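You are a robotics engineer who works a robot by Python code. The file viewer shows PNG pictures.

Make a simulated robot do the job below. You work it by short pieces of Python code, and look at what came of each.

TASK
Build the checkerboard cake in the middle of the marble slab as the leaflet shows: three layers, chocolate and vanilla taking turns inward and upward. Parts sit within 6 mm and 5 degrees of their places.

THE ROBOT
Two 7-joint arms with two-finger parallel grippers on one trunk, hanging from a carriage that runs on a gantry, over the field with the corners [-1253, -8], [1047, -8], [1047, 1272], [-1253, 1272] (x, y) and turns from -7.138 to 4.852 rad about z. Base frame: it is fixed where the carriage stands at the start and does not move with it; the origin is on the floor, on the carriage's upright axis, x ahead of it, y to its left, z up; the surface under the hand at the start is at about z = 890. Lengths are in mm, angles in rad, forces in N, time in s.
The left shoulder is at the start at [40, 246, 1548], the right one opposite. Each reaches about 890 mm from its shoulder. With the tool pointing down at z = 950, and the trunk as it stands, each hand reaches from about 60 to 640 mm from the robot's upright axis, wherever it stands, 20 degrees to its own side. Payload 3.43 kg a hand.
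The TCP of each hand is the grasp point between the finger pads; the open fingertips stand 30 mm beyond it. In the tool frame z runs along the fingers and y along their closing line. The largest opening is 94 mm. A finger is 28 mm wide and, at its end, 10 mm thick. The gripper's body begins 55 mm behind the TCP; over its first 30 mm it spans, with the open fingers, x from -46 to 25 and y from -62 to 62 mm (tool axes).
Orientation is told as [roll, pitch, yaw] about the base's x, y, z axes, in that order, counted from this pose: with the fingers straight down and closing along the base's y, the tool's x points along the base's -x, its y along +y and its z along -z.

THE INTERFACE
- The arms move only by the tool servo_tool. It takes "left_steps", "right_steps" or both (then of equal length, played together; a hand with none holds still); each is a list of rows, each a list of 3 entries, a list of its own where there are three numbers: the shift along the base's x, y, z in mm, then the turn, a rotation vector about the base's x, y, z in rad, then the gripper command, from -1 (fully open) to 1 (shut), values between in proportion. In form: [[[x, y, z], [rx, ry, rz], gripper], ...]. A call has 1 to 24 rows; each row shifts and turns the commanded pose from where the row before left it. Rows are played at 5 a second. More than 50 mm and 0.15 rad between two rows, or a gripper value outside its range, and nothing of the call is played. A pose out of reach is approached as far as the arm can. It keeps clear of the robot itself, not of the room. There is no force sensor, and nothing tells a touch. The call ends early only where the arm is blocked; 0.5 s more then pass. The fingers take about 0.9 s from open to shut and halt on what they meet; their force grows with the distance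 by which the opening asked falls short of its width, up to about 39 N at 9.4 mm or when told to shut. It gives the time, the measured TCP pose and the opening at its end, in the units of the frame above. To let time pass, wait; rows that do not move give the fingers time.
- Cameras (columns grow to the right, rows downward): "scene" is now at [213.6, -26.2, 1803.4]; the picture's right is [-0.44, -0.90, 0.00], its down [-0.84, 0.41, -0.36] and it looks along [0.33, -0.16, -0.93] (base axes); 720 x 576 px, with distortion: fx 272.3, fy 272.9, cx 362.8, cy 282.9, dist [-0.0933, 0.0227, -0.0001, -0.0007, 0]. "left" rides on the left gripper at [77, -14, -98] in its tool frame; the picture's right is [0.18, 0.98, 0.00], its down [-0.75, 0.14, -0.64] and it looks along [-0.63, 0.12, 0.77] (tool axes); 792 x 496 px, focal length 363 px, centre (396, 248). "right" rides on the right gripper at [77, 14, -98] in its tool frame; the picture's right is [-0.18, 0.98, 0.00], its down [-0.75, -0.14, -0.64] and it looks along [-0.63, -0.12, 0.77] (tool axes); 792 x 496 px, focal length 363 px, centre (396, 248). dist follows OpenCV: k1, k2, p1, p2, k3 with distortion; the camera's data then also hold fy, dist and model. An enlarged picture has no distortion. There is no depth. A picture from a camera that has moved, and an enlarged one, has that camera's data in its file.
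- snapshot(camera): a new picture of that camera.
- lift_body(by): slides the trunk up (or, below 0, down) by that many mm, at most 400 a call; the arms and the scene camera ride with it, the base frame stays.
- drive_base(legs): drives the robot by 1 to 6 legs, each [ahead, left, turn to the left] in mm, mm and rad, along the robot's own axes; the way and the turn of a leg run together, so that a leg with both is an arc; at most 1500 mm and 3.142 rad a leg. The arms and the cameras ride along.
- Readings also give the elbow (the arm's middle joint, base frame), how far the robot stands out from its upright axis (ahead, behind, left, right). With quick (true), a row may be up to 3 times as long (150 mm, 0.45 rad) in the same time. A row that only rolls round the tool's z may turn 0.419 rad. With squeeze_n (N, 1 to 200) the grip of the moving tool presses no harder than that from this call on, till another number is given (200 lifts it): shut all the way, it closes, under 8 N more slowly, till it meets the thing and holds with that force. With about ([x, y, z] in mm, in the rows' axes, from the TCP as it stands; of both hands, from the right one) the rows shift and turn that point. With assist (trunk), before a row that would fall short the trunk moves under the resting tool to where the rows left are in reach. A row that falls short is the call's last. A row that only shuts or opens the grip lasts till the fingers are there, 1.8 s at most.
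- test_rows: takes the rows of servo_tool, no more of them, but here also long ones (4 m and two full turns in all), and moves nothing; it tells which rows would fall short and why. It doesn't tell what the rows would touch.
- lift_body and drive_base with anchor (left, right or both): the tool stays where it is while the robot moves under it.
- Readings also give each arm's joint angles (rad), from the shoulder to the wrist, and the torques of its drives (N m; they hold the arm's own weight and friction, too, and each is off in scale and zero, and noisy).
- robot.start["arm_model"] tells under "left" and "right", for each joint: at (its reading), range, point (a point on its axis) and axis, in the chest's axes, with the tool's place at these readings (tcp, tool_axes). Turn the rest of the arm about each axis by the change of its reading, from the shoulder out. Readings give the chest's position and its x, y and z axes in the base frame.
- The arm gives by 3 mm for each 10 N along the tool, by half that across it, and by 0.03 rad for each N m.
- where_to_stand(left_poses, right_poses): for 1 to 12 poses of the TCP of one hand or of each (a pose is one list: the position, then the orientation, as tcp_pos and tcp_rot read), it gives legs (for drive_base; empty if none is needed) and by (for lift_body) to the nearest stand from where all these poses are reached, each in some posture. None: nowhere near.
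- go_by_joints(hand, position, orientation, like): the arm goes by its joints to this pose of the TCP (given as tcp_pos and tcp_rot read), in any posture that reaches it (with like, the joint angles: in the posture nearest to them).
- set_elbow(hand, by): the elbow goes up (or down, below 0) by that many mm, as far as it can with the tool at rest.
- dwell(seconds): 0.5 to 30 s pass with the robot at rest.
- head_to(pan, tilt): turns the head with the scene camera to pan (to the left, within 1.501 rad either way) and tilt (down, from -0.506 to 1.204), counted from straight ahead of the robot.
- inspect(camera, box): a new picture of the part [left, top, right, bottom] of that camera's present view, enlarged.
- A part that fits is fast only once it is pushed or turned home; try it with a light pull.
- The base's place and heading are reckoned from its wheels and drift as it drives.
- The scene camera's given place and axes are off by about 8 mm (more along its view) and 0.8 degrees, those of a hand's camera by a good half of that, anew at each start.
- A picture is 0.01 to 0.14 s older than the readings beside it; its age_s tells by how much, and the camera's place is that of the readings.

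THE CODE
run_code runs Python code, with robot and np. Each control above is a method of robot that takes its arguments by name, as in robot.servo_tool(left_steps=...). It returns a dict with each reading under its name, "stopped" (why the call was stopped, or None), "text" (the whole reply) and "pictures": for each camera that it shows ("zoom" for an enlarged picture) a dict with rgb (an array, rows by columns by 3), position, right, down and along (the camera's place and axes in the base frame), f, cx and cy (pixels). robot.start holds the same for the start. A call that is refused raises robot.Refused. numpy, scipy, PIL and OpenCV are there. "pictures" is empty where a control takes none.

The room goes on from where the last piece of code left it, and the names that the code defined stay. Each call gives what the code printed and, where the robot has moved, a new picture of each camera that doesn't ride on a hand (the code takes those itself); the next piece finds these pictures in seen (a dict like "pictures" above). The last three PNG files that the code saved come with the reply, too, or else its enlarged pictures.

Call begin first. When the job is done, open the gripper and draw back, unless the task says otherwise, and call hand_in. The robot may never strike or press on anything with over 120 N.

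Request:
begin()

```text
The code runs in /workdir/runs/start0.
time_s: 0.0
left_tcp_pos: [497.1, -27.7, 1159.9]
left_tcp_rot: [-0.001, 0.0, -0.001]
left_gripper_width: 94.1
left_joint angles: [0.459, -0.18, -0.639, 1.417, 0.412, -1.916, 0.258]
left_joint torques: [16.27, -11.01, 2.8, 7.83, -0.02, -0.15, -0.49]
left_elbow: [210.5, 165.2, 1264.4]
right_tcp_pos: [216.0, -237.2, 1109.9]
right_tcp_rot: [0.001, 0.001, 0.0]
right_gripper_width: 93.9
right_joint angles: [-0.658, 0.127, -0.112, 2.426, 0.168, -1.761, 0.002]
right_joint torques: [-1.58, 0.07, 0.75, 6.52, -0.06, -0.05, -0.01]
right_elbow: [-143.8, -286.5, 1263.5]
trunk travel left (down, up): [-781.0, 0.0]
robot x, y, heading: [0.1, 0.7, 0.001]
stands out: [544.0, 212.0, 313.0, 343.0]
chest position: [-0.9, 0.2, 1548.0]
chest axes: [[1.0, 0.0, 0.0], [0.0, 1.0, 0.0], [0.0, 0.0, 1.0]]
head pan, tilt: [-0.454, 1.201]
at 0 s; pictures: scene
```

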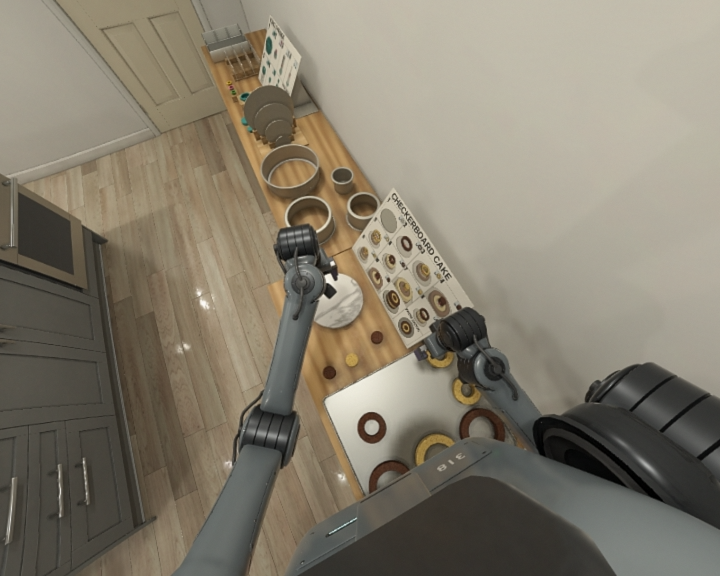

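```python
from PIL import Image
import cv2, json
def save(p,name):
    Image.fromarray(p['rgb']).save(name)
print(robot.start.keys())
print(robot.start['arm_model'])
r=robot.inspect(camera='scene',box=[340,180,490,360]); save(r['pictures']['zoom'],'z.png'); print(r['text'])
r=robot.snapshot(camera='left'); save(r['pictures']['left'],'l.png'); print(r['text'])
r=robot.snapshot(camera='right'); save(r['pictures']['right'],'r.png')
print({k:v for k,v in r['pictures']['right'].items() if k!='rgb'})
```

```text
dict_keys(['stopped', 'text', 'time_s', 'left_tcp_pos', 'left_tcp_rot', 'left_gripper_width', 'left_joint angles', 'left_joint torques', 'left_elbow', 'right_tcp_pos', 'right_tcp_rot', 'right_gripper_width', 'right_joint angles', 'right_joint torques', 'right_elbow', 'trunk travel left (down, up)', 'robot x, y, heading', 'stands out', 'chest position', 'chest axes', 'head pan, tilt', 'pictures', 'arm_model'])
{'left': {'at': [0.45989, -0.18047, -0.63931, 1.41651, 0.4119, -1.91655, 0.25901], 'range': [[-1.15192, 2.96706], [-0.40143, 2.56563], [-2.56563, 2.56563], [0.03491, 2.51327], [-1.46608, 1.46608], [-2.00713, 2.00713], [-3.00197, 3.00197]], 'point': [[40.0, 173.2, 0.0], [40.0, 246.2, 0.0], [84.4, 227.9, -89.6], [208.9, 167.0, -284.5], [426.0, -7.7, -225.8], [497.1, -26.5, -199.3], [497.1, -26.5, -254.3]], 'axis': [[0.0, -1.0, 0.0], [0.8961, 0.0, 0.4438], [-0.4366, 0.1795, 0.8816], [-0.5986, -0.7894, -0.1358], [-0.3282, 0.0871, 0.9406], [-0.256, -0.9667, 0.0002], [-0.0007, 0.0004, 1.0]], 'slides': [False, False, False, False, False, False, False], 'tcp': [497.2, -26.6, -389.3], 'tool_axes': [[-1.0, -0.0001, -0.0007], [-0.0001, 1.0, -0.0004], [0.0007, -0.0004, -1.0]]}, 'right': {'at': [-0.65851, 0.12741, -0.11222, 2.42618, 0.16703, -1.76051, 0.00262], 'range': [[-1.15192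, 2.96706], [-0.40143, 2.56563], [-2.56563, 2.56563], [0.03491, 2.51327], [-1.46608, 1.46608], [-2.00713, 2.00713], [-3.00197, 3.00197]], 'point': [[40.0, -173.2, 0.0], [40.0, -246.2, 0.0], [-21.7, -259.1, -79.7], [-141.4, -285.7, -285.1], [138.5, -238.0, -263.2], [215.3, -237.8, -248.5], [215.3, -237.8, -303.5]], 'axis': [[0.0, -1.0, 0.0], [-0.7909, 0.0, 0.612], [-0.607, -0.127, -0.7845], [0.1658, -0.9857, 0.0313], [0.1885, 0.0005, -0.9821], [0.0026, -1.0, 0.0], [-0.0001, 0.0, -1.0]], 'slides': [False, False, False, False, False, False, False], 'tcp': [215.3, -237.8, -438.5], 'tool_axes': [[-1.0, 0.0, 0.0001], [0.0, 1.0, 0.0], [-0.0001, 0.0, -1.0]]}}
3.12 times; it has an f, cx and cy of its own
taken
{'position': array([ 138.2, -224. , 1207. ]), 'right': array([ 1.849e-01,  9.828e-01, -4.000e-04]), 'down': array([ 0.7535, -0.1415,  0.6421]), 'along': array([ 0.631 , -0.1191, -0.7667]), 'f': 362.7, 'cx': 396.0, 'cy': 248.0, 'age_s': 0.04}
at 0 s; pictures: z.png, l.png, r.png
```

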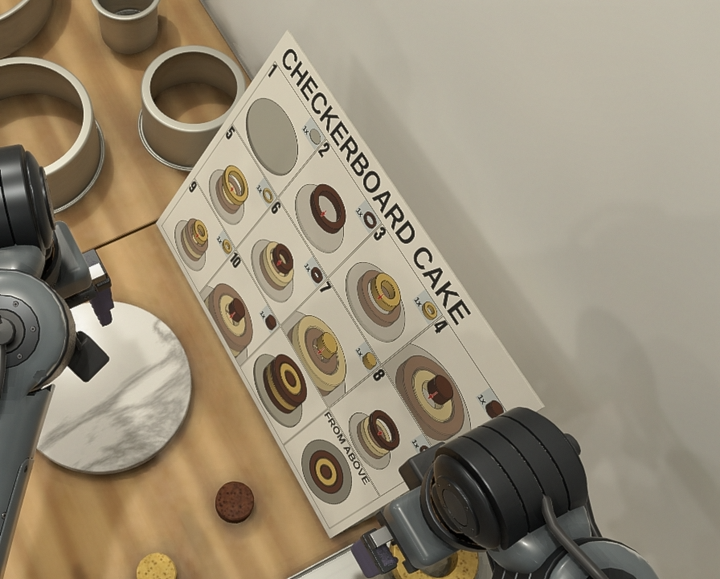

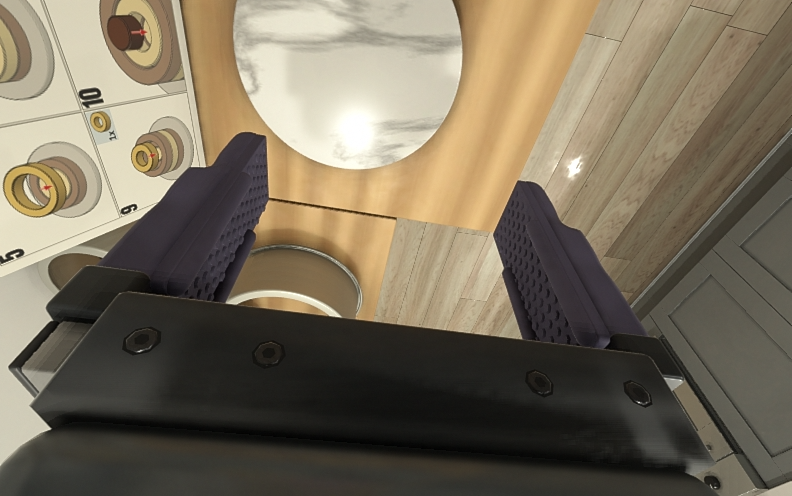

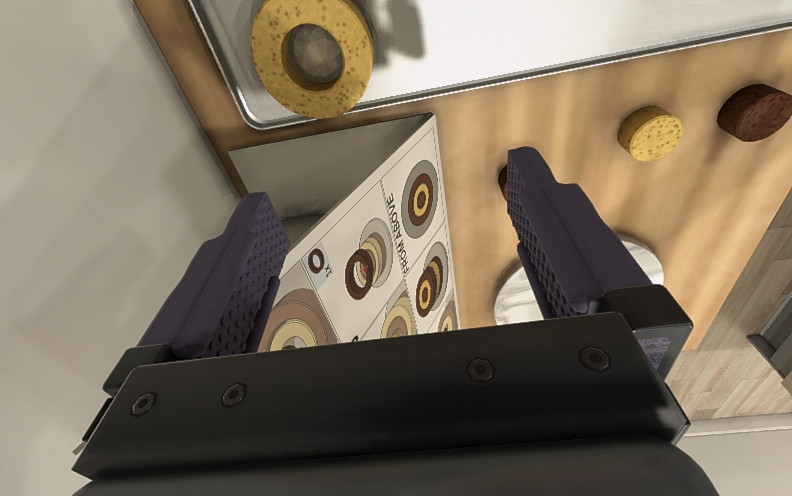

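```python
r=robot.inspect(camera='scene',box=[345,185,445,285]); save(r['pictures']['zoom'],'z1.png'); print(r['text'])
r=robot.inspect(camera='scene',box=[365,255,475,355]); save(r['pictures']['zoom'],'z2.png'); print(r['text'])
r=robot.inspect(camera='scene',box=[300,310,540,510]); save(r['pictures']['zoom'],'z3.png'); print(r['text'])
print({k:v for k,v in r['pictures']['zoom'].items() if k!='rgb'})
print({k:v for k,v in robot.start['pictures']['scene'].items() if k!='rgb'})
```

```text
5.68 times; it has an f, cx and cy of its own
5.68 times; it has an f, cx and cy of its own
2.62 times; it has an f, cx and cy of its own
{'position': array([ 213.6,  -26.2, 1803.4]), 'right': array([-0.4387, -0.8987,  0.    ]), 'down': array([-0.8376,  0.4088, -0.3624]), 'along': array([ 0.3256, -0.159 , -0.932 ]), 'f': 714.3, 'cx': 193.0, 'cy': -71.5, 'age_s': 0.044}
{'position': array([ 213.6,  -26.2, 1803.4]), 'right': array([-0.4387, -0.8987,  0.    ]), 'down': array([-0.8376,  0.4088, -0.3624]), 'along': array([ 0.3256, -0.159 , -0.932 ]), 'f': 272.3, 'cx': 362.8, 'cy': 282.9, 'fy': 272.9, 'dist': array([-0.0933,  0.0227, -0.0001, -0.0007,  0.    ]), 'model': 'radial', 'age_s': 0.044}
at 0 s; pictures: z1.png, z2.png, z3.png
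```

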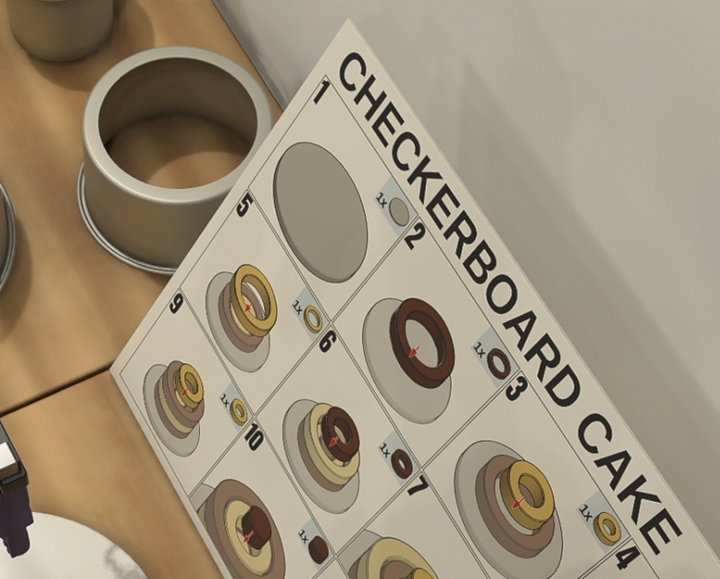

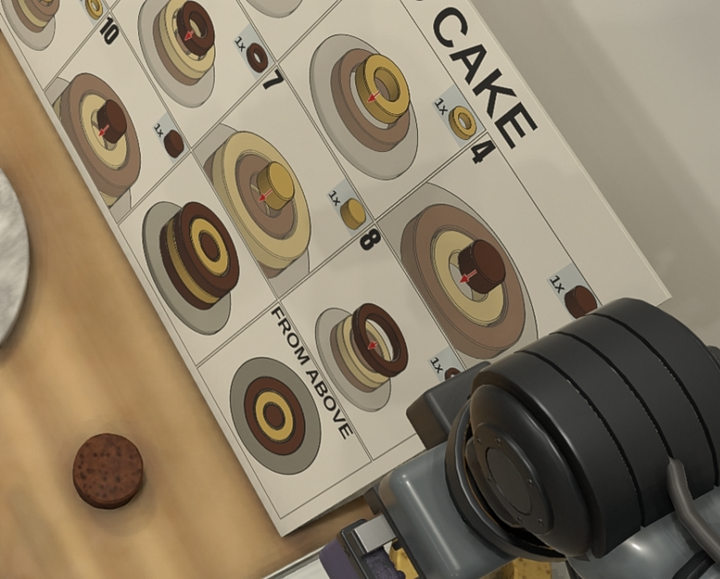

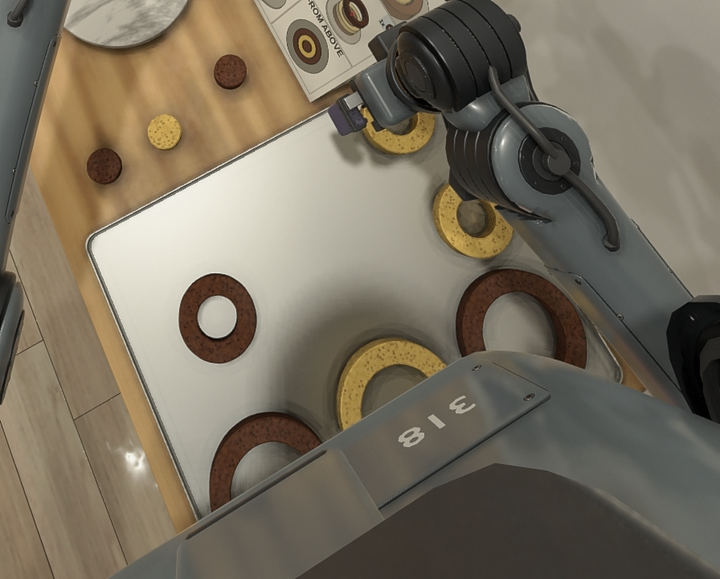

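```python
def ray(p,u,v):
    if 'dist' in p and p.get('dist') is not None:
        K=np.array([[p['f'],0,p['cx']],[0,p.get('fy',p['f']),p['cy']],[0,0,1]])
        x,y=cv2.undistortPoints(np.array([[[u,v]]],float),K,np.array(p['dist'],float))[0,0]
    else:
        x,y=(u-p['cx'])/p['f'],(v-p['cy'])/p['f']
    return np.array(p['along'])+x*np.array(p['right'])+y*np.array(p['down'])
def onz(p,u,v,z):
    d=ray(p,u,v); o=np.array(p['position'],float)
    return o+d*(z-o[2])/d[2]
def proj(p,P):
    P=np.atleast_2d(P)-np.array(p['position'])
    x=P@np.array(p['right']);y=P@np.array(p['down']);z=P@np.array(p['along'])
    x=x/z;y=y/z
    if 'dist' in p and p.get('dist') is not None:
        k=p['dist'];r2=x*x+y*y;s=1+k[0]*r2+k[1]*r2*r2
        x,y=x*s+2*k[2]*x*y+k[3]*(r2+2*x*x), y*s+k[2]*(r2+2*y*y)+2*k[3]*x*y
    return np.stack([p['cx']+p['f']*x,p['cy']+p.get('fy',p['f'])*y],1)
np.set_printoptions(precision=1,suppress=True)
S=robot.start['pictures']['scene']
Z=r['pictures']['zoom']
for n,(u,v,z) in dict(core_c1=(230,71,915),core_v=(164,131,915),core_c2=(103,166,915),mid_c=(217,318,915),mid_c_l=(179,318,915),mid_c_r=(256,318,915),mid_v1=(398,118,915),mid_v2=(473,218,915),big_c1=(521,330,915),big_c1l=(457,322,915),big_v=(397,398,915),big_c2=(270,475,915),tray1=(88,238,900),tray2=(625,385,900),leaf=(310,100,890)).items():
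    print(n,onz(Z,u,v,z))
for n,(u,v,z) in dict(slab=(336,300,900),slabr=(363,300,900),leaf_a=(352,249,890),leaf_b=(407,349,890),edge=(271,285,890),edge2=(355,490,890),back=(322,112,890),back2=(378,195,890),tin1=(309,215,960),tin2=(363,206,960)).items():
    print(n,onz(S,u,v,z))
```

```text
core_c1 [ 333.7 -135.9  915. ]
core_v [304.6 -31.9 915. ]
core_c2 [300.   49.9 915. ]
mid_c [ 98.9   0.3 915. ]
mid_c_l [117.2  37.9 915. ]
mid_c_r [ 80.  -38.3 915. ]
mid_v1 [ 194.1 -292.7  915. ]
mid_v2 [  60.6 -310.8  915. ]
big_c1 [ -57.6 -293.6  915. ]
big_c1l [ -20.3 -235.   915. ]
big_v [ -52.3 -137.8  915. ]
big_c2 [-52.7  15.6 915. ]
tray1 [236.1  98.4 900. ]
tray2 [-155.2 -368.8  900. ]
leaf [ 260.8 -212.7  890. ]
slab [512.9 -68.6 900. ]
slabr [ 471.7 -153.   900. ]
leaf_a [ 674.2 -205.6  890. ]
leaf_b [ 257.7 -210.8  890. ]
edge [671.3 120.5 890. ]
edge2 [-33.8 119.2 890. ]
back [1444.2 -400.3  890. ]
back2 [ 856.8 -410.7  890. ]
tin1 [ 838.7 -109.   960. ]
tin2 [ 786.3 -306.7  960. ]
at 0 s; pictures: none, as the robot has not moved
```

```python
from scipy.spatial.transform import Rotation as Rot
np.set_printoptions(precision=3,suppress=True)
R0=np.diag([-1.,1,-1])
def rpy2R(rpy): return Rot.from_euler('xyz',rpy).as_matrix()@R0
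def R2rpy(R): return Rot.from_matrix(R@R0.T).as_euler('xyz')
ST=dict(robot.start)
GR={'left':-1.,'right':-1.}
def upd(r):
    for k,v in r.items():
        if k not in('pictures','text'): ST[k]=v
    if r.get('stopped'): print('STOPPED:',r['stopped'])
    return r
def pose(h): return np.array(ST[h+'_tcp_pos'],float),rpy2R(ST[h+'_tcp_rot'])
def mkrows(h,pos=None,rpy=None,grip=None,step=40,astep=0.12,frm=None):
    p,R=frm if frm is not None else pose(h)
    d=np.zeros(3) if pos is None else np.array(pos,float)-p
    rv=np.zeros(3) if rpy is None else Rot.from_matrix(rpy2R(rpy)@R.T).as_rotvec()
    n=int(max(1,np.ceil(np.linalg.norm(d)/step),np.ceil(np.linalg.norm(rv)/astep)))
    g=GR[h] if grip is None else grip
    return [[(d/n).tolist(),(rv/n).tolist(),float(g)] for i in range(n)]
def play(h,rows,**kw):
    r=None
    for i in range(0,len(rows),24):
        r=upd(robot.servo_tool(**{h+'_steps':rows[i:i+24]},**kw))
        GR[h]=rows[min(i+23,len(rows)-1)][2]
        if r.get('stopped'): print(r['text']); break
    return r
def show(h):
    print(h,ST[h+'_tcp_pos'],ST[h+'_tcp_rot'],'w',ST[h+'_gripper_width'],'elbow',ST[h+'_elbow'],'t',ST['time_s'])
def go(h,pos=None,rpy=None,grip=None,step=40,astep=0.12,quiet=False,**kw):
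    r=play(h,mkrows(h,pos,rpy,grip,step,astep),**kw)
    if not quiet: show(h)
    return r
r=go('right',[216,-237,1200]); print(r['text'])
r=go('left',[400,60,1200])
r=upd(robot.drive_base(legs=[[0,330,0],[380,0,0],[0,0,-np.pi/2]])); print(r['text'])
```

```text
right [215.7, -238.0, 1113.2] [0.001, 0.001, 0.0] w 93.9 elbow [-143.8, -286.5, 1263.5] t 0.7
time_s: 0.7
left_tcp_pos: [497.0, -27.6, 1159.7]
left_tcp_rot: [-0.001, 0.0, -0.001]
left_gripper_width: 94.1
left_joint angles: [0.459, -0.18, -0.639, 1.417, 0.412, -1.916, 0.258]
left_joint torques: [16.34, -11.02, 2.81, 7.97, 0.02, -0.14, -0.5]
left_elbow: [210.5, 165.2, 1264.4]
right_tcp_pos: [215.7, -238.0, 1113.2]
right_tcp_rot: [0.001, 0.001, 0.0]
right_gripper_width: 93.9
right_joint angles: [-0.656, 0.129, -0.113, 2.436, 0.166, -1.772, 0.005]
right_joint torques: [-1.09, 0.13, 0.79, 6.41, -0.04, -0.06, -0.03]
right_elbow: [-143.8, -286.5, 1263.5]
right hand out of reach, approached as far as the arm can: row 1 (row 1: the arm would meet the robot's body; short by 27.0 mm and 0.0 rad)
right joints allow a turn about the tool's z of: [3.142, 0.0]
trunk travel left (down, up): [-781.0, 0.0]
robot x, y, heading: [0.1, 0.7, 0.001]
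stands out: [544.0, 212.0, 313.0, 344.0]
chest position: [-0.9, 0.2, 1548.0]
chest axes: [[1.0, 0.0, 0.0], [0.0, 1.0, 0.0], [0.0, 0.0, 1.0]]
head pan, tilt: [-0.454, 1.201]
left [456.0, 10.3, 1175.0] [-0.001, -0.004, -0.001] w 94.1 elbow [164.3, 184.7, 1238.5] t 1.5
time_s: 9.4
left_tcp_pos: [388.1, -121.9, 1173.8]
left_tcp_rot: [-0.002, -0.004, -1.578]
left_gripper_width: 94.1
left_joint angles: [0.3, -0.136, -0.532, 1.686, 0.089, -2.011, 0.464]
left_joint torques: [13.23, -10.24, 2.28, 8.01, 0.0, -0.07, -0.54]
left_elbow: [566.2, 169.6, 1236.5]
right_tcp_pos: [141.4, 122.8, 1112.6]
right_tcp_rot: [-0.001, 0.001, -1.577]
right_gripper_width: 93.9
right_joint angles: [-0.658, 0.129, -0.112, 2.435, 0.166, -1.77, 0.003]
right_joint torques: [-1.23, 0.49, 0.52, 6.54, -0.13, -0.09, 0.04]
right_elbow: [96.6, 482.4, 1267.2]
trunk travel left (down, up): [-781.0, 0.0]
robot x, y, heading: [378.6, 339.4, -1.581]
stands out: [508.0, 212.0, 311.0, 344.0]
chest position: [381.7, 336.8, 1549.2]
chest axes: [[-0.0064, -1.0, 0.0], [1.0, -0.0064, -0.0001], [0.0001, 0.0, 1.0]]
head pan, tilt: [-0.454, 1.201]
at 9 s; pictures: scene
```

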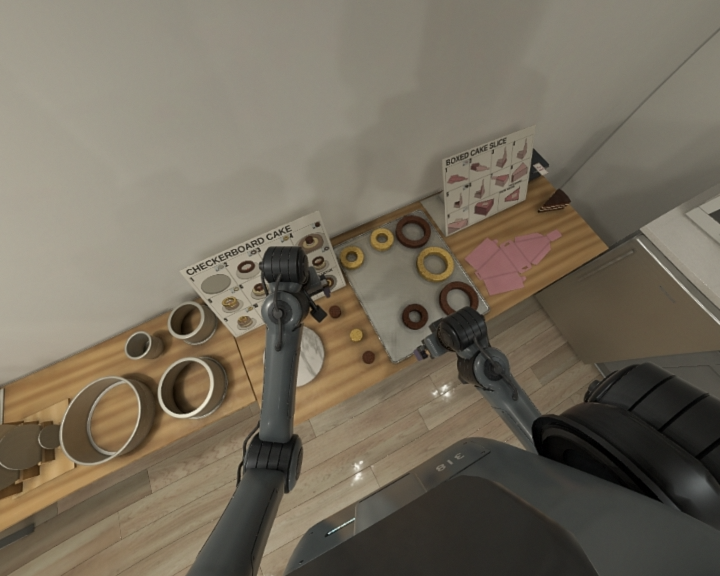

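```python
def warn(r):
    for l in r['text'].split('\n'):
        if any(s in l for s in('reach','short','block','stopp','back')): print('!!',l)
def play(h,rows,**kw):
    r=None
    for i in range(0,len(rows),24):
        r=upd(robot.servo_tool(**{h+'_steps':rows[i:i+24]},**kw))
        GR[h]=rows[min(i+23,len(rows)-1)][2]
        warn(r)
        if r.get('stopped') or 'out of reach' in r['text']: break
    return r
go('left',[700,30,1150])
r=upd(robot.head_to(pan=0,tilt=1.1))
S1=robot.snapshot(camera='scene')['pictures']['scene']
print(proj(S1,[[674,-205,890],[258,-210,890],[674,-350,1170],[258,-350,1170]]))
Y=-np.pi/2
print(robot.where_to_stand(right_poses=[[513,-69,930,0,0,Y],[513,-69,1080,0,0,Y],[-58,-294,930,0,0,Y],[-58,-294,1050,0,0,Y],[60,-311,930,0,0,Y],[300,50,930,0,0,Y],[-52,15,930,0,0,Y]])['text'])
```

```text
!! left hand out of reach, approached as far as the arm can: row 1 (row 1: joint 6 at its end (1 is at the shoulder); short by 33.0 mm and 0.0 rad)
left [394.0, -117.9, 1173.1] [-0.002, -0.004, -1.578] w 94.1 elbow [566.8, 173.3, 1237.8] t 10.0
[[279.905 322.162]
 [396.642 320.463]
 [260.5   242.599]
 [404.407 241.539]]
legs: [[341.0, 69.9, 0.0]]
by: 0.0
at 11 s; pictures: scene
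```

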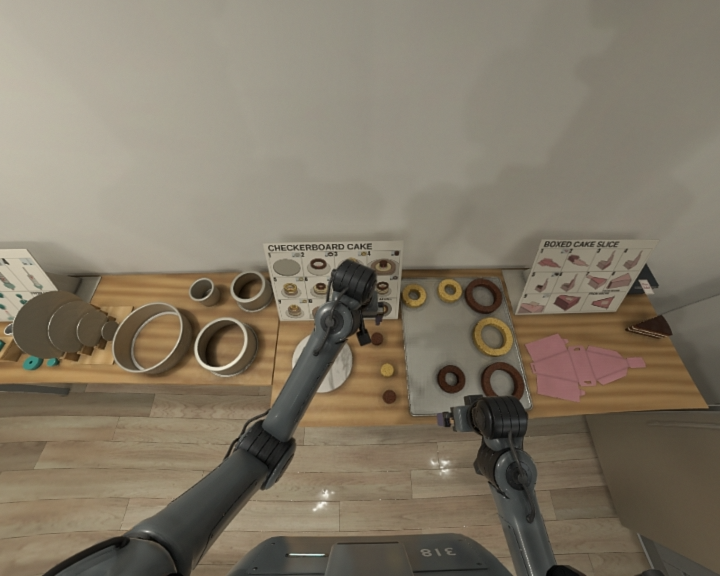

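```python
go('left',[394,-118,1110])
go('left',[700,20,1090])
r=robot.inspect(camera='scene',box=[258,232,410,328]); save(r['pictures']['zoom'],'z1.png'); ZL=r['pictures']['zoom']
print(ST['left_joint angles'])
for lg in ([0,0],):
    print(robot.test_rows(right_steps=[[[513-141,-69-123,930-1112],[0,0,0],-1],[[0,0,130],[0,0,0],-1],[[-571,-225,0],[0,0,0],-1],[[0,0,-130],[0,0,0],-1]])['text'])
```

```text
left [392.0, -115.0, 1108.8] [-0.002, -0.004, -1.578] w 94.1 elbow [571.0, 190.3, 1227.6] t 12.2
!! left hand out of reach, approached as far as the arm can: row 5 (row 5: the arm would meet the robot's body; short by 13.0 mm and 0.0 rad)
left [554.1, -44.5, 1098.9] [-0.004, -0.006, -1.578] w 94.1 elbow [593.1, 304.6, 1206.8] t 14.1
[-0.119, -0.098, -0.063, 1.986, -0.332, -1.885, 0.367]
right hand would fall short: row 1, 2, 3, 4 (row 1: the arm would meet the robot's body; short by 82.0 mm and 0.0 rad; the last pose is in reach with the trunk moved by -100.0 mm; with assist the robot looks for a place from which the rows are in reach)
at 14 s; pictures: scene, z1.png
```

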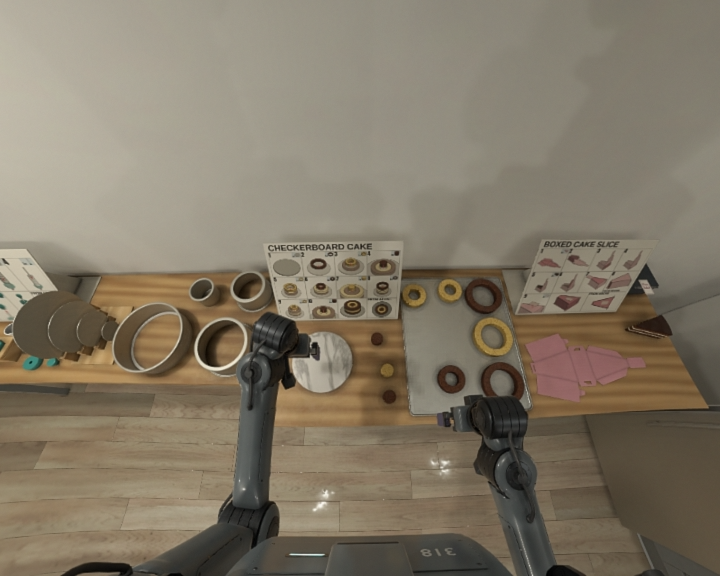

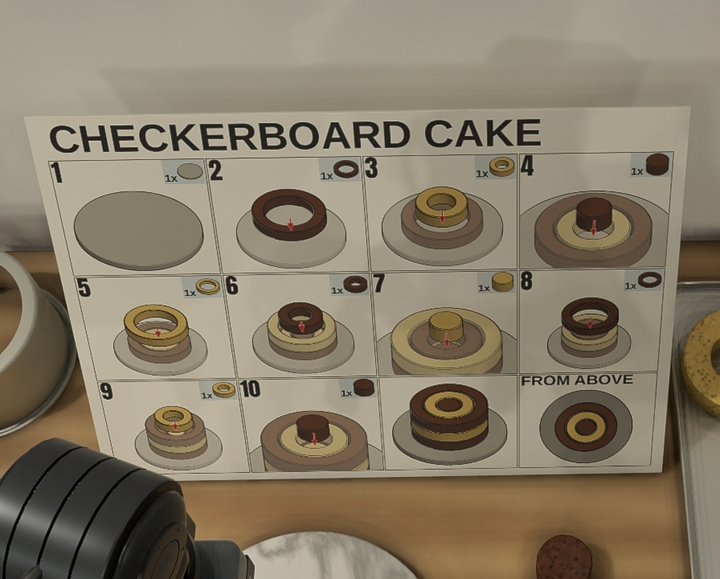

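```python
r=upd(robot.drive_base(legs=[[110,20,0],[0,0,0.36]])); print(r['text'])
def test(h,pts,rpys=None):
    p,R=pose(h); rows=[]
    for i,q in enumerate(pts):
        Rn=R if rpys is None else rpy2R(rpys[i])
        rows.append([(np.array(q,float)-p).tolist(),Rot.from_matrix(Rn@R.T).as_rotvec().tolist(),GR[h]]); p=np.array(q,float); R=Rn
    return robot.test_rows(**{h+'_steps':rows})['text']
for q in [(513,-69),(-58,-294),(60,-311),(194,-293),(300,50),(-52,15),(99,0),(-52,-138)]:
    print(q,test('right',[[251,-55,1060],[q[0],q[1],1060],[q[0],q[1],930]],[[0,0,Y]]*3))
```

```text
time_s: 16.3
left_tcp_pos: [701.2, -64.9, 1097.8]
left_tcp_rot: [-0.002, -0.003, -1.208]
left_gripper_width: 94.1
left_joint angles: [-0.119, -0.098, -0.063, 1.986, -0.33, -1.885, 0.365]
left_joint torques: [7.68, -5.15, 0.16, 8.08, 0.0, -0.15, -0.44]
left_elbow: [610.1, 272.4, 1211.1]
right_tcp_pos: [256.3, -59.0, 1112.1]
right_tcp_rot: [0.001, 0.003, -1.205]
right_gripper_width: 93.9
right_joint angles: [-0.656, 0.131, -0.113, 2.435, 0.166, -1.773, 0.007]
right_joint torques: [-1.82, -0.22, 0.71, 6.61, 0.02, 0.03, -0.09]
right_elbow: [83.6, 255.3, 1261.4]
trunk travel left (down, up): [-781.0, 0.0]
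robot x, y, heading: [400.7, 224.7, -1.202]
stands out: [430.0, 212.0, 309.0, 344.0]
chest position: [401.1, 226.5, 1548.8]
chest axes: [[0.3569, -0.9341, -0.0001], [0.9341, 0.3569, 0.0002], [-0.0002, -0.0001, 1.0]]
head pan, tilt: [0.0, 1.1]
(513, -69) every row is in reach
(-58, -294) every row is in reach
(60, -311) right hand would fall short: row 2 (row 2: the arm would meet the robot's body; short by 146.0 mm and 0.0 rad; another posture of the arm reaches the last pose; with assist the robot looks for a place from which the rows are in reach)
(194, -293) every row is in reach
(300, 50) every row is in reach
(-52, 15) right hand would fall short: row 2 (row 2: the arm would meet the robot's body; short by 246.0 mm and 0.0 rad; another posture of the arm reaches the last pose; with assist the robot looks for a place from which the rows are in reach)
(99, 0) right hand would fall short: row 2, 3 (row 2: the arm would meet the robot's body; short by 92.0 mm and 0.0 rad; another posture of the arm reaches the last pose; with assist the robot looks for a place from which the rows are in reach)
(-52, -138) every row is in reach
at 16 s; pictures: scene
```

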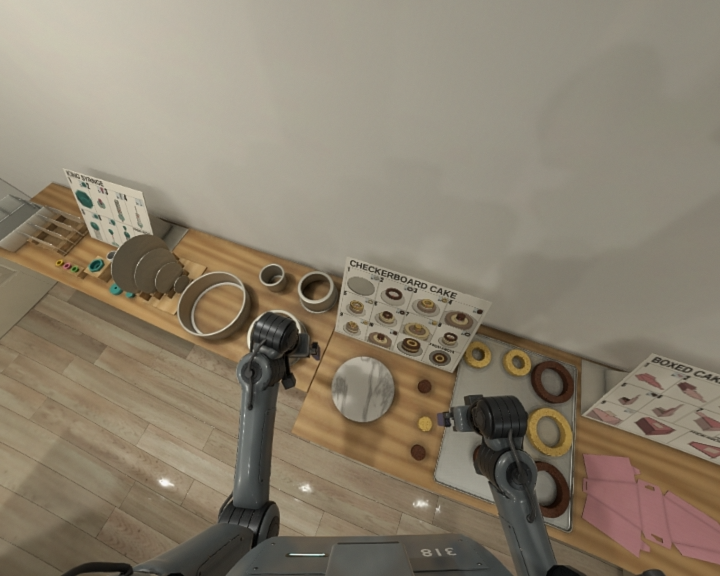

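```python
go('right',[300,-69,1080],[0,0,Y])
r=upd(robot.set_elbow(hand='right',by=60)); print(r['text'])
for q in [(513,-69),(-58,-294),(60,-311),(194,-293),(300,50),(-52,15),(99,0),(-52,-138)]:
    print(q,test('right',[[251,-55,1060],[q[0],q[1],1060],[q[0],q[1],930]],[[0,0,Y]]*3))
```

```text
right [299.7, -69.2, 1079.9] [-0.006, -0.005, -1.571] w 93.9 elbow [72.8, 212.7, 1245.2] t 17.4
time_s: 19.2
left_tcp_pos: [701.0, -65.1, 1097.8]
left_tcp_rot: [0.0, -0.003, -1.207]
left_gripper_width: 94.1
left_joint angles: [-0.117, -0.094, -0.065, 1.984, -0.33, -1.885, 0.368]
left_joint torques: [7.37, -5.16, 0.81, 7.88, 0.0, -0.09, -0.54]
left_elbow: [612.2, 274.1, 1211.1]
right_tcp_pos: [299.3, -69.1, 1079.2]
right_tcp_rot: [-0.005, -0.003, -1.569]
right_gripper_width: 93.9
right_joint angles: [-0.108, 0.646, -0.949, 2.239, 1.319, -1.838, 0.119]
right_joint torques: [3.81, 2.1, 2.77, 5.73, -0.11, -0.07, 0.04]
right_elbow: [8.5, 51.5, 1258.1]
right hand out of reach, approached as far as the arm can: row 1
trunk travel left (down, up): [-781.0, 0.0]
robot x, y, heading: [400.7, 224.7, -1.202]
stands out: [430.0, 94.0, 309.0, 509.0]
chest position: [401.0, 226.5, 1549.2]
chest axes: [[0.3567, -0.9342, -0.0001], [0.9342, 0.3567, 0.0001], [0.0, -0.0001, 1.0]]
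head pan, tilt: [0.0, 1.1]
(513, -69) every row is in reach
(-58, -294) every row is in reach
(60, -311) right hand would fall short: row 2 (row 2: the arm would meet the robot's body; short by 144.0 mm and 0.0 rad; another posture of the arm reaches the last pose; with assist the robot looks for a place from which the rows are in reach)
(194, -293) every row is in reach
(300, 50) every row is in reach
(-52, 15) every row is in reach
(99, 0) right hand would fall short: row 3 (row 3: the arm would meet the robot's body; short by 126.0 mm and 0.0 rad; another posture of the arm reaches the last pose; with assist the robot looks for a place from which the rows are in reach)
(-52, -138) every row is in reach
at 19 s; pictures: scene
```

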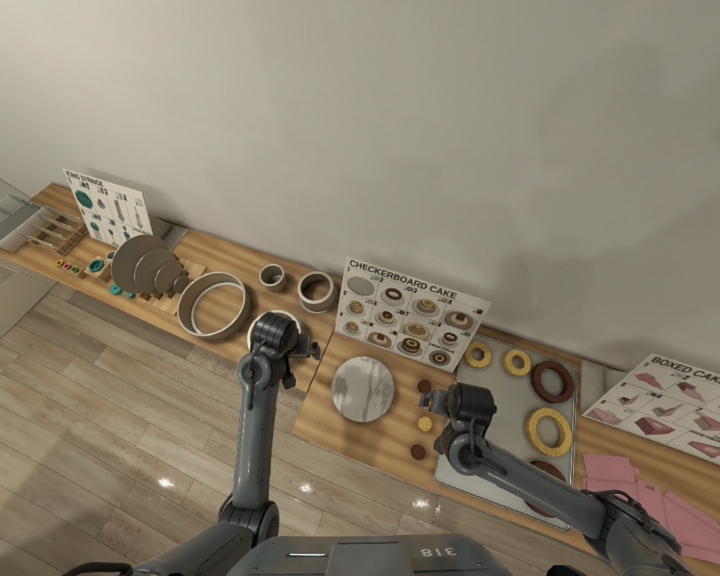

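```python
import pickle
V=[]
def snap(h='right',name=None,box=None):
    if box is None:
        r=robot.snapshot(camera=h); p=dict(r['pictures'][h])
    else:
        r=robot.inspect(camera=h,box=[int(b) for b in box]); p=dict(r['pictures']['zoom'])
    p['cam']=h
    if h!='scene':
        p['tcp'],p['R']=pose(h); p['w']=ST[h+'_gripper_width']
    if name: save(p,name)
    return p
go('right',[330,-60,1060],[0,0,Y]); V.append(snap(name='a.png'))
go('right',[490,-110,1080],[0,0,Y]); V.append(snap(name='b.png'))
print(ST['right_joint angles'])
p=V[-1]; print(p['R'].T@(p['position']-p['tcp']),p['R'].T@p['right'],p['R'].T@p['down'],p['R'].T@p['along'])
p=snap(box=[0,0,792,496],name='c.png'); print(p['rgb'].shape,p['f'],p['cx'],p['cy'])
```

```text
right [328.6, -63.6, 1062.5] [0.0, -0.001, -1.569] w 93.9 elbow [37.3, 65.4, 1246.5] t 19.8
right [493.1, -107.6, 1083.1] [-0.003, 0.003, -1.579] w 93.9 elbow [182.8, 1.9, 1222.4] t 21.2
[0.232, 0.19, -1.047, 1.815, 0.993, -1.929, 0.438]
[ 78.507  13.064 -98.205] [-0.181  0.983  0.   ] [-0.753 -0.139 -0.643] [-0.633 -0.117  0.766]
(496, 792, 3) 362.7 396.0 248.0
at 21 s; pictures: scene, a.png, b.png, c.png
```

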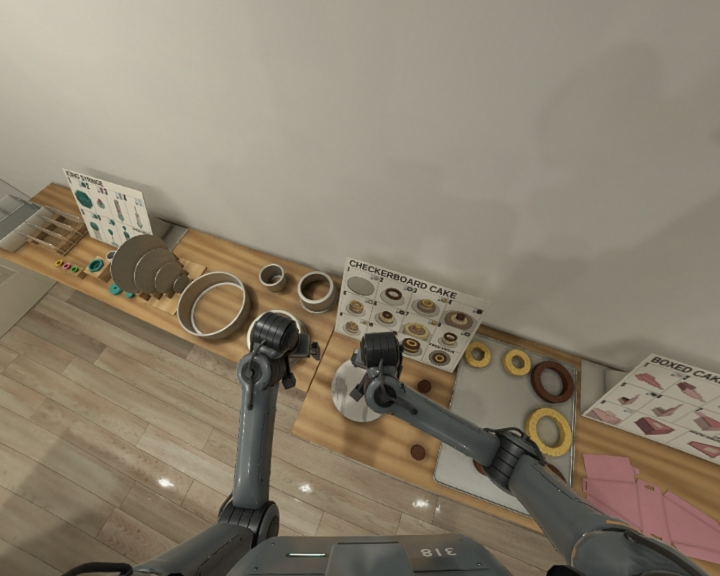

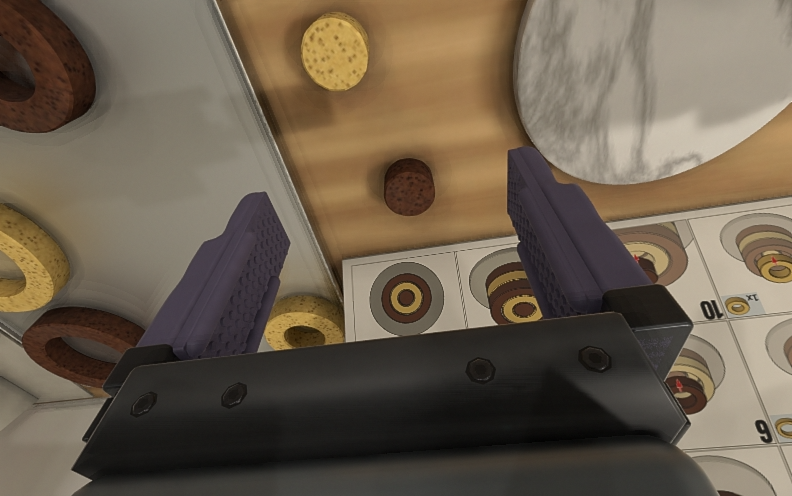

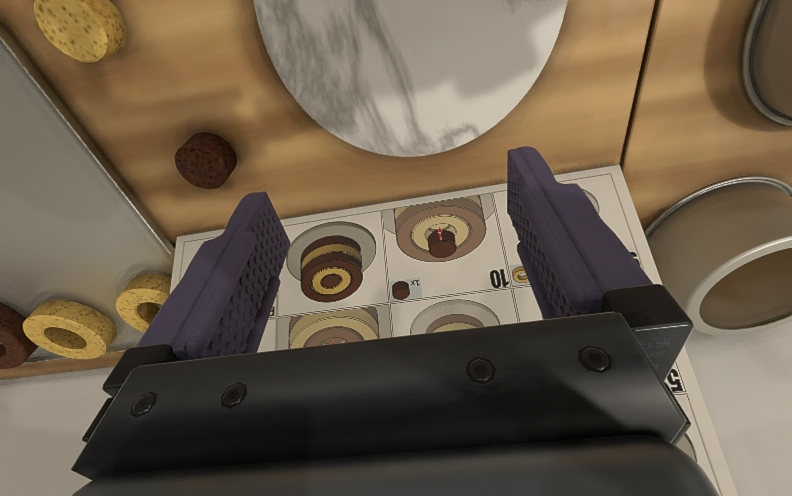

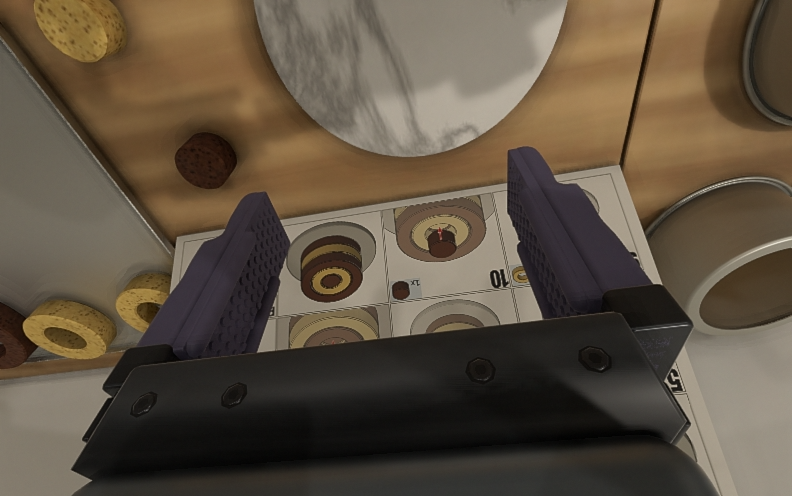

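```python
def settle():
    return upd(robot.dwell(seconds=0.5))
V=[]
def view(pos,rpy,name=None):
    go('right',pos,rpy,quiet=True); settle(); p=snap(name=name); V.append(p)
    print(p['tcp'],ST['right_tcp_rot'],'cam in tool',p['R'].T@(p['position']-p['tcp']),'j',ST['right_joint angles'])
    return p
view([490,-60,1060],[0,0,Y])
view([490,-10,1060],[0,0,Y])
view([440,-40,1060],[0,0,Y-0.6])
view([420,-70,1060],[0,0,Y-1.2],'a.png')
view([440,-40,1060],[0,0,Y+0.6])
view([450,-70,1060],[0,0,Y+1.3],'b.png')
view([420,-20,1040],[0,-0.0,Y])
view([420,-20,1000],[0,0,Y])
view([400,-40,1010],[0.3,0,Y])
view([400,-40,1010],[-0.25,0,Y])
view([400,-40,1010],[0,-0.3,Y])
view([400,-10,1000],[0,0.15,Y],'c.png')
view([380,-20,1060],[0,0,Y])
```

```text
[ 490.5  -58.7 1059.9] [0.007, 0.004, -1.569] cam in tool [ 77.767  14.123 -97.593] j [0.152, 0.206, -1.127, 1.845, 1.012, -1.843, 0.492]
[ 489.5   -9.3 1058.9] [0.003, -0.008, -1.569] cam in tool [ 77.297  13.833 -97.68 ] j [0.19, 0.246, -1.323, 1.904, 1.051, -1.847, 0.651]
[ 437.1  -41.6 1057.8] [-0.003, 0.001, -2.171] cam in tool [ 77.575  13.932 -98.265] j [0.155, 0.358, -1.241, 1.972, 1.185, -1.857, 1.045]
[ 420.3  -70.5 1060.6] [0.003, 0.006, -2.772] cam in tool [ 77.232  13.361 -96.099] j [0.105, 0.374, -1.112, 1.981, 1.171, -1.85, 1.541]
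[ 441.7  -38.4 1059. ] [-0.004, -0.007, -0.972] cam in tool [ 78.148  13.935 -99.106] j [-0.058, 0.314, -0.976, 2.032, 0.637, -1.773, 0.143]
!! right hand out of reach, approached as far as the arm can: row 5 (row 5: the arm would meet the robot's body; short by 6.0 mm and 0.122 rad)
[ 448.3  -58.4 1061.9] [-0.002, -0.001, -0.504] cam in tool [ 78.669  14.036 -97.407] j [-0.173, 0.182, -0.695, 2.014, 0.126, -1.766, -0.112]
[ 419.7  -19.  1040.1] [-0.005, 0.005, -1.57] cam in tool [ 76.879  13.772 -97.887] j [-0.18, 0.333, -0.902, 2.049, 0.504, -1.696, 0.805]
[ 420.   -19.9 1001.3] [0.0, -0.006, -1.57] cam in tool [ 76.805  13.462 -97.663] j [-0.23, 0.283, -0.848, 1.939, 0.501, -1.576, 0.744]
[ 398.9  -41.2 1008.7] [0.307, 0.007, -1.568] cam in tool [ 77.434  14.521 -98.371] j [-0.579, -0.173, -0.059, 2.039, -0.527, -1.34, 0.831]
[ 401.7  -39.2 1009.7] [-0.25, -0.007, -1.57] cam in tool [ 76.341  13.778 -96.65 ] j [-0.164, 0.234, -0.712, 1.88, -0.208, -1.827, 1.306]
[ 399.5  -40.6 1009.8] [0.0, -0.298, -1.566] cam in tool [ 77.489  14.492 -96.923] j [0.122, 0.604, -1.225, 2.019, -0.162, -1.499, 1.792]
[ 399.5   -8.  1000.3] [-0.005, 0.148, -1.572] cam in tool [ 77.156  14.034 -98.369] j [-0.433, 0.035, -0.372, 1.955, -0.342, -1.658, 1.068]
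[ 378.2  -20.6 1061.3] [0.002, 0.001, -1.573] cam in tool [ 76.927  13.625 -96.896] j [-0.471, 0.159, -0.412, 2.19, -0.384, -1.707, 1.185]
at 48 s; pictures: scene, a.png, b.png, c.png
```

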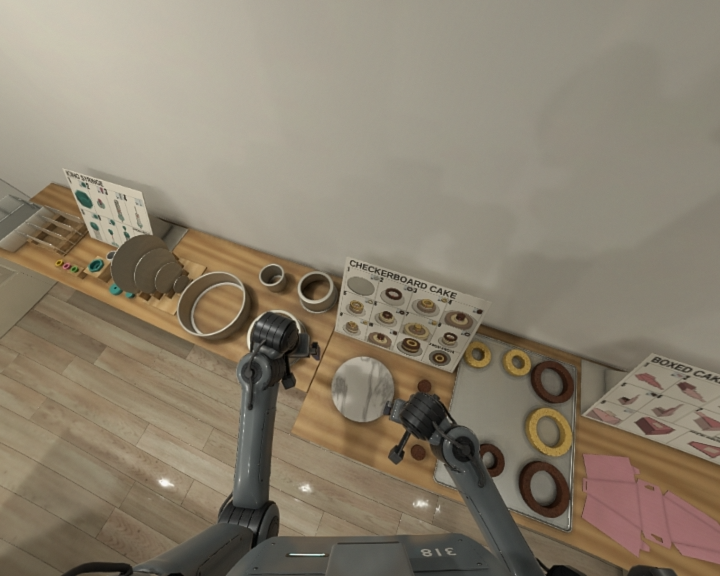

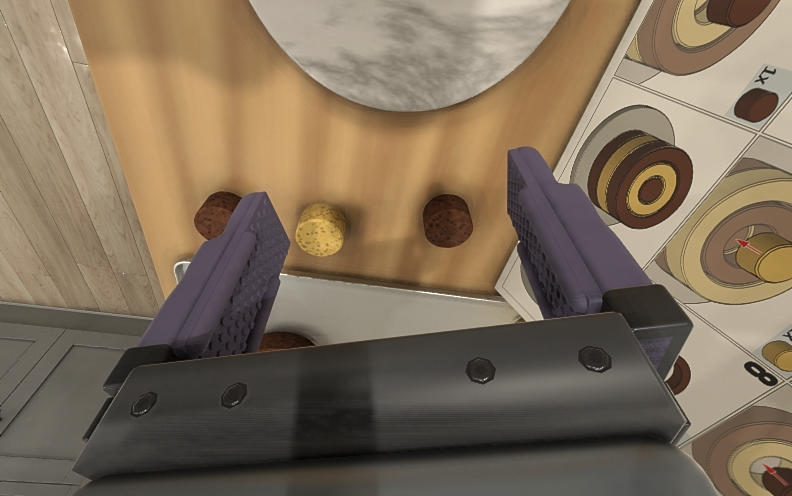

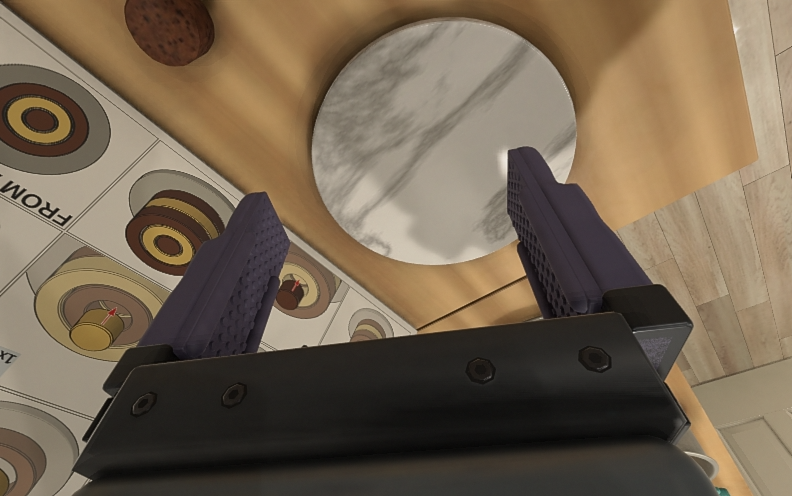

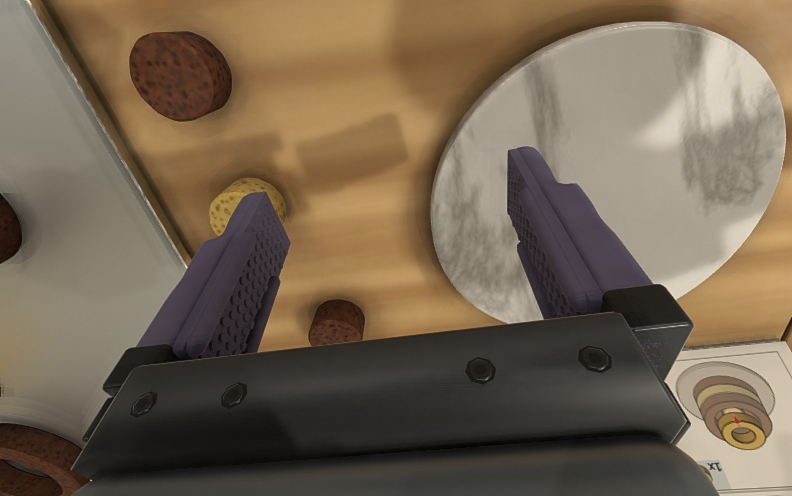

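```python
from scipy.optimize import least_squares
from scipy.sparse import lil_matrix
import time
def Rc(p): 
    M=np.stack([p['right'],p['down'],p['along']],1); U,_,Vt=np.linalg.svd(M); return U@Vt
maskR=np.full((496,792),255,np.uint8)
cv2.fillPoly(maskR,[np.array([[0,496],[60,470],[95,375],[130,335],[195,235],[245,184],[272,186],[298,240],[275,345],[535,312],[500,220],[500,142],[535,138],[560,175],[585,178],[660,278],[702,320],[700,440],[730,496]])],0)
def tracks(V,mask):
    sift=cv2.SIFT_create(nfeatures=3000,contrastThreshold=0.015)
    F=[]
    for p in V:
        g=cv2.cvtColor(p['rgb'],cv2.COLOR_RGB2GRAY)
        k,d=sift.detectAndCompute(g,mask); F.append((np.array([q.pt for q in k])+0.25,d))
    par={}
    def find(a):
        while par.setdefault(a,a)!=a: a=par[a]
        return a
    bf=cv2.BFMatcher()
    for i in range(len(V)):
        for j in range(i+1,len(V)):
            for m,n in bf.knnMatch(F[i][1],F[j][1],k=2):
                if m.distance<0.7*n.distance:
                    d1=ray(V[i],*F[i][0][m.queryIdx]);d2=ray(V[j],*F[j][0][m.trainIdx]);b=V[j]['position']-V[i]['position']
                    t=np.linalg.lstsq(np.stack([d1,-d2],1),b,rcond=None)[0]
                    e=np.linalg.norm(d1*t[0]-d2*t[1]-b)
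                    if t.min()>80 and t.max()<700 and e<8: par[find((i,m.queryIdx))]=find((j,m.trainIdx))
    T={}
    for a in list(par): T.setdefault(find(a),[]).append(a)
    out=[]
    for t in T.values():
        if len(t)>=3 and len(set(a[0] for a in t))==len(t): out.append([(a[0],F[a[0]][0][a[1]]) for a in t])
    return out
def tri(obs):
    A=np.zeros((3,3));b=np.zeros(3)
    for p,uv in obs:
        d=ray(p,*uv);d/=np.linalg.norm(d);M=np.eye(3)-np.outer(d,d);A+=M;b+=M@p['position']
    return np.linalg.solve(A,b)
t0=time.time();TR=tracks(V,maskR);print(len(TR),time.time()-t0)
print(np.bincount([a[0] for t in TR for a in t]))
def BA(V,TR,sp=0.4,sr=0.002):
    X0=np.array([tri([(V[i],uv) for i,uv in t]) for t in TR])
    ci=np.array([a[0] for t in TR for a in t]);pi=np.array([k for k,t in enumerate(TR) for a in t]);uv=np.array([a[1] for t in TR for a in t])
    Rs=np.array([Rc(p) for p in V]);Ps=np.array([p['position'] for p in V]);n=len(V)
    def cams(x):
        d=x[7:7+6*n].reshape(n,6)
        R=Rs@Rot.from_rotvec(x[3:6]/300).as_matrix()@Rot.from_rotvec(d[:,3:]/300).as_matrix()
        return R,Ps+Rs@x[:3]+d[:,:3],d
    def res(x):
        R,P,d=cams(x);X=x[7+6*n:].reshape(-1,3)
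        q=np.einsum('nij,ni->nj',R[ci],X[pi]-P[ci]);f=V[0]['f']+x[6]
        e=(q[:,:2]/q[:,2:]*f+[396,248]-uv)/0.4
        w=np.sqrt(1+(e**2).sum(1,keepdims=True)/4)
        e=e/w**0.8
        return np.r_[e.ravel(),(d/np.r_[[sp]*3,[sr*300]*3]).ravel(),x[:3]/4,x[3:6]/300/0.008,x[6]/0.3]
    x=np.r_[np.zeros(7+6*n),X0.ravel()]
    Sp=lil_matrix((2*len(ci)+6*n+7,len(x)),dtype=int)
    for k in range(len(ci)):
        Sp[2*k:2*k+2,:7]=1;Sp[2*k:2*k+2,7+6*ci[k]:13+6*ci[k]]=1;Sp[2*k:2*k+2,7+6*n+3*pi[k]:10+6*n+3*pi[k]]=1
    for k in range(6*n):Sp[2*len(ci)+k,7+k]=1
    for k in range(7):Sp[2*len(ci)+6*n+k,k]=1
    from scipy.optimize._numdiff import approx_derivative,group_columns
    from scipy.sparse import identity,csr_matrix
    from scipy.sparse.linalg import spsolve
    Sp=csr_matrix(Sp);gc=group_columns(Sp);lam=1e-2;r=res(x)
    for it in range(40):
        J=approx_derivative(res,x,method='2-point',abs_step=1e-4,sparsity=(Sp,gc));H=(J.T@J).tocsc()
        dx=spsolve(H+lam*identity(len(x),format='csc'),-J.T@r);rn=res(x+dx)
        if rn@rn<r@r: x=x+dx;r=rn;lam/=3
        else: lam*=10
    e=np.linalg.norm(r[:2*len(ci)].reshape(-1,2),axis=1)*0.4
    print('median px',np.median(e),'mount',x[:3],x[3:6]/300,'df',x[6]);print(cams(x)[2])
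    return x,cams(x),x[7+6*n:].reshape(-1,3)
xR,CR,XR=BA(V,TR); print(time.time()-t0)
```

```text
542 4.039389371871948
[242 238 174 107 190 159 307 304 223 136 224 199 222]
median px 0.14786183336246858 mount [ 2.122 -2.55  -2.041] [-0.003  0.001 -0.001] df -0.03542589708037533
[[-0.406 -0.204 -0.24  -0.599  0.095  0.126]
 [ 0.197  0.172  0.244  0.254 -0.471  0.004]
 [ 0.332 -0.46  -0.018 -0.19   0.195 -0.117]
 [-0.011  0.026  0.629 -0.221 -0.103  0.109]
 [-0.279  0.122 -0.308  0.04  -0.191 -0.072]
 [ 0.162 -0.06  -0.154 -0.049  0.396 -0.058]
 [-0.332  0.177 -0.371  0.36  -0.165 -0.03 ]
 [ 0.065  0.429 -0.338 -0.479  0.293 -0.337]
 [ 0.363  0.247 -0.143  0.219  0.201 -0.002]
 [-0.338  0.438  0.531  0.043 -0.294  0.365]
 [-0.07   0.082  0.566  0.197  0.264  0.041]
 [ 0.367 -0.789 -0.471  0.095 -0.11  -0.179]
 [-0.014 -0.127  0.141  0.277 -0.086  0.132]]
8.90482234954834
at 48 s; pictures: none, as the robot has not moved
```

```python
from scipy.ndimage import map_coordinates,gaussian_filter
MC={'right':(xR[:3].copy(),xR[3:6]/300)}
def setcam(p,R,P):
    q=dict(p);q['position']=P;q['right'],q['down'],q['along']=R[:,0],R[:,1],R[:,2];q['cal']=True;return q
def cal(p):
    if p.get('cal') or p['cam'] not in MC: return p
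    t,rv=MC[p['cam']];R=Rc(p)
    return setcam(p,R@Rot.from_rotvec(rv).as_matrix(),p['position']+R@t)
VC=[setcam(p,CR[0][i],CR[1][i]) for i,p in enumerate(V)]
h,e=np.histogram(XR[:,2],bins=np.arange(880,930,1.)); print([(int(a),int(b)) for a,b in zip(e,h) if b])
def circ(c,n=120,th=None):
    if th is None: th=np.linspace(0,2*np.pi,n,endpoint=False)
    return np.stack([c[0]+c[3]*np.cos(th),c[1]+c[3]*np.sin(th),c[2]+0*th],1)
def overlay(p,cs,name=None,sc=1,crop=None):
    im=cv2.resize(p['rgb'],None,fx=sc,fy=sc,interpolation=cv2.INTER_CUBIC)
    for c in cs:
        for u,v in proj(p,circ(c,72)):
            if abs(u)<5000 and abs(v)<5000: cv2.circle(im,(int(u*sc),int(v*sc)),1,(0,255,255),-1)
    if crop: im=im[crop[1]*sc:crop[3]*sc,crop[0]*sc:crop[2]*sc]
    if name: Image.fromarray(im).save(name)
    return im
def edges(p,c,w,mask=None,n=120,sel=None,thr=4):
    if 'lab' not in p: p['lab']=gaussian_filter(cv2.cvtColor(p['rgb'],cv2.COLOR_RGB2LAB).astype(float),(0.8,0.8,0))*[1,2,2]
    th=np.linspace(0,2*np.pi,n,endpoint=False)
    if sel is not None:
        d=p['position'][:2]-np.array(c[:2]);k=(np.cos(th)*d[0]+np.sin(th)*d[1]-c[3])
        th=th[k<0] if sel=='far' else th[k>0]
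    if len(th)==0: return np.zeros((0,2))
    a=proj(p,circ(c,th=th));b=proj(p,circ(c,th=th+1e-3));t=b-a;t/=np.linalg.norm(t,axis=1,keepdims=True);N=np.stack([t[:,1],-t[:,0]],1)
    s=np.arange(-w,w+.01,0.25);out=[];H,W=p['rgb'].shape[:2]
    for q,nn,tt in zip(a,N,t):
        pts=q+s[:,None]*nn
        if pts.min()<3 or pts[:,0].max()>W-3 or pts[:,1].max()>H-3: continue
        if mask is not None and (mask[pts[:,1].astype(int),pts[:,0].astype(int)]==0).any(): continue
        pr=sum(np.stack([map_coordinates(p['lab'][:,:,k],[pts[:,1]+o*tt[1]-.5,pts[:,0]+o*tt[0]-.5],order=1) for k in range(3)],1) for o in(-1.5,0,1.5))/3
        g=np.linalg.norm(pr[4:]-pr[:-4],axis=1);i=g.argmax()
        if g[i]>thr and 0<i<len(g)-1: out.append(pts[i+2])
    return np.array(out).reshape(-1,2)
def onzs(p,uv,z):
    d=p['along']+((uv[:,:1]-p['cx'])*p['right']+(uv[:,1:]-p['cy'])*p['down'])/p['f']
    return p['position']+d*((z-p['position'][2])/d[:,2:])
def fitc(views,c,ws=(10,5,3),free=(0,1,2,3),mask=None,sel=None,verbose=True):
    c=np.array(c,float);free=list(free)
    for w in ws:
        E=[(p,edges(p,c,w,mask,sel=sel)) for p in views]
        def res(x):
            cc=c.copy();cc[free]=x
            return np.concatenate([np.linalg.norm(onzs(p,e,cc[2])[:,:2]-cc[:2],axis=1)-cc[3] for p,e in E if len(e)])
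        s=least_squares(res,c[free],loss='cauchy',f_scale=0.4);c[free]=s.x
    if verbose: print('fit',c,'n',len(s.fun),'med',np.median(abs(s.fun)).round(2))
    return c
slab=fitc(VC,[513,-69,900,95],ws=(16,8,4,3),mask=maskR,sel='far')
cores=[fitc(VC,c,ws=(10,6,3),mask=maskR,sel='far') for c in ([333,-136,915,19],[305,-32,915,19],[300,50,915,19])]
overlay(VC[11],[slab]+cores,'a.png',2);overlay(VC[3],[slab]+cores,'b.png',2);
```

```text
[(882, 2), (883, 1), (885, 1), (887, 3), (890, 3), (891, 6), (892, 7), (893, 4), (894, 1), (895, 2), (898, 2), (899, 4), (900, 2), (901, 3), (902, 7), (903, 10), (904, 118), (905, 135), (906, 10), (907, 3), (908, 4), (909, 1), (910, 1), (911, 1), (912, 4), (913, 1), (914, 16), (915, 124), (916, 18), (917, 1), (918, 2), (919, 1), (923, 2), (924, 4), (925, 1), (926, 1), (927, 2), (928, 1)]
fit [512.895 -63.263 904.334  99.973] n 754 med 0.0
fit [ 328.756 -134.725  914.534   20.113] n 559 med 0.01
fit [299.388 -28.531 914.749  20.178] n 587 med 0.14
fit [295.924  53.373 913.772  20.267] n 361 med 0.12
at 48 s; pictures: a.png, b.png
```

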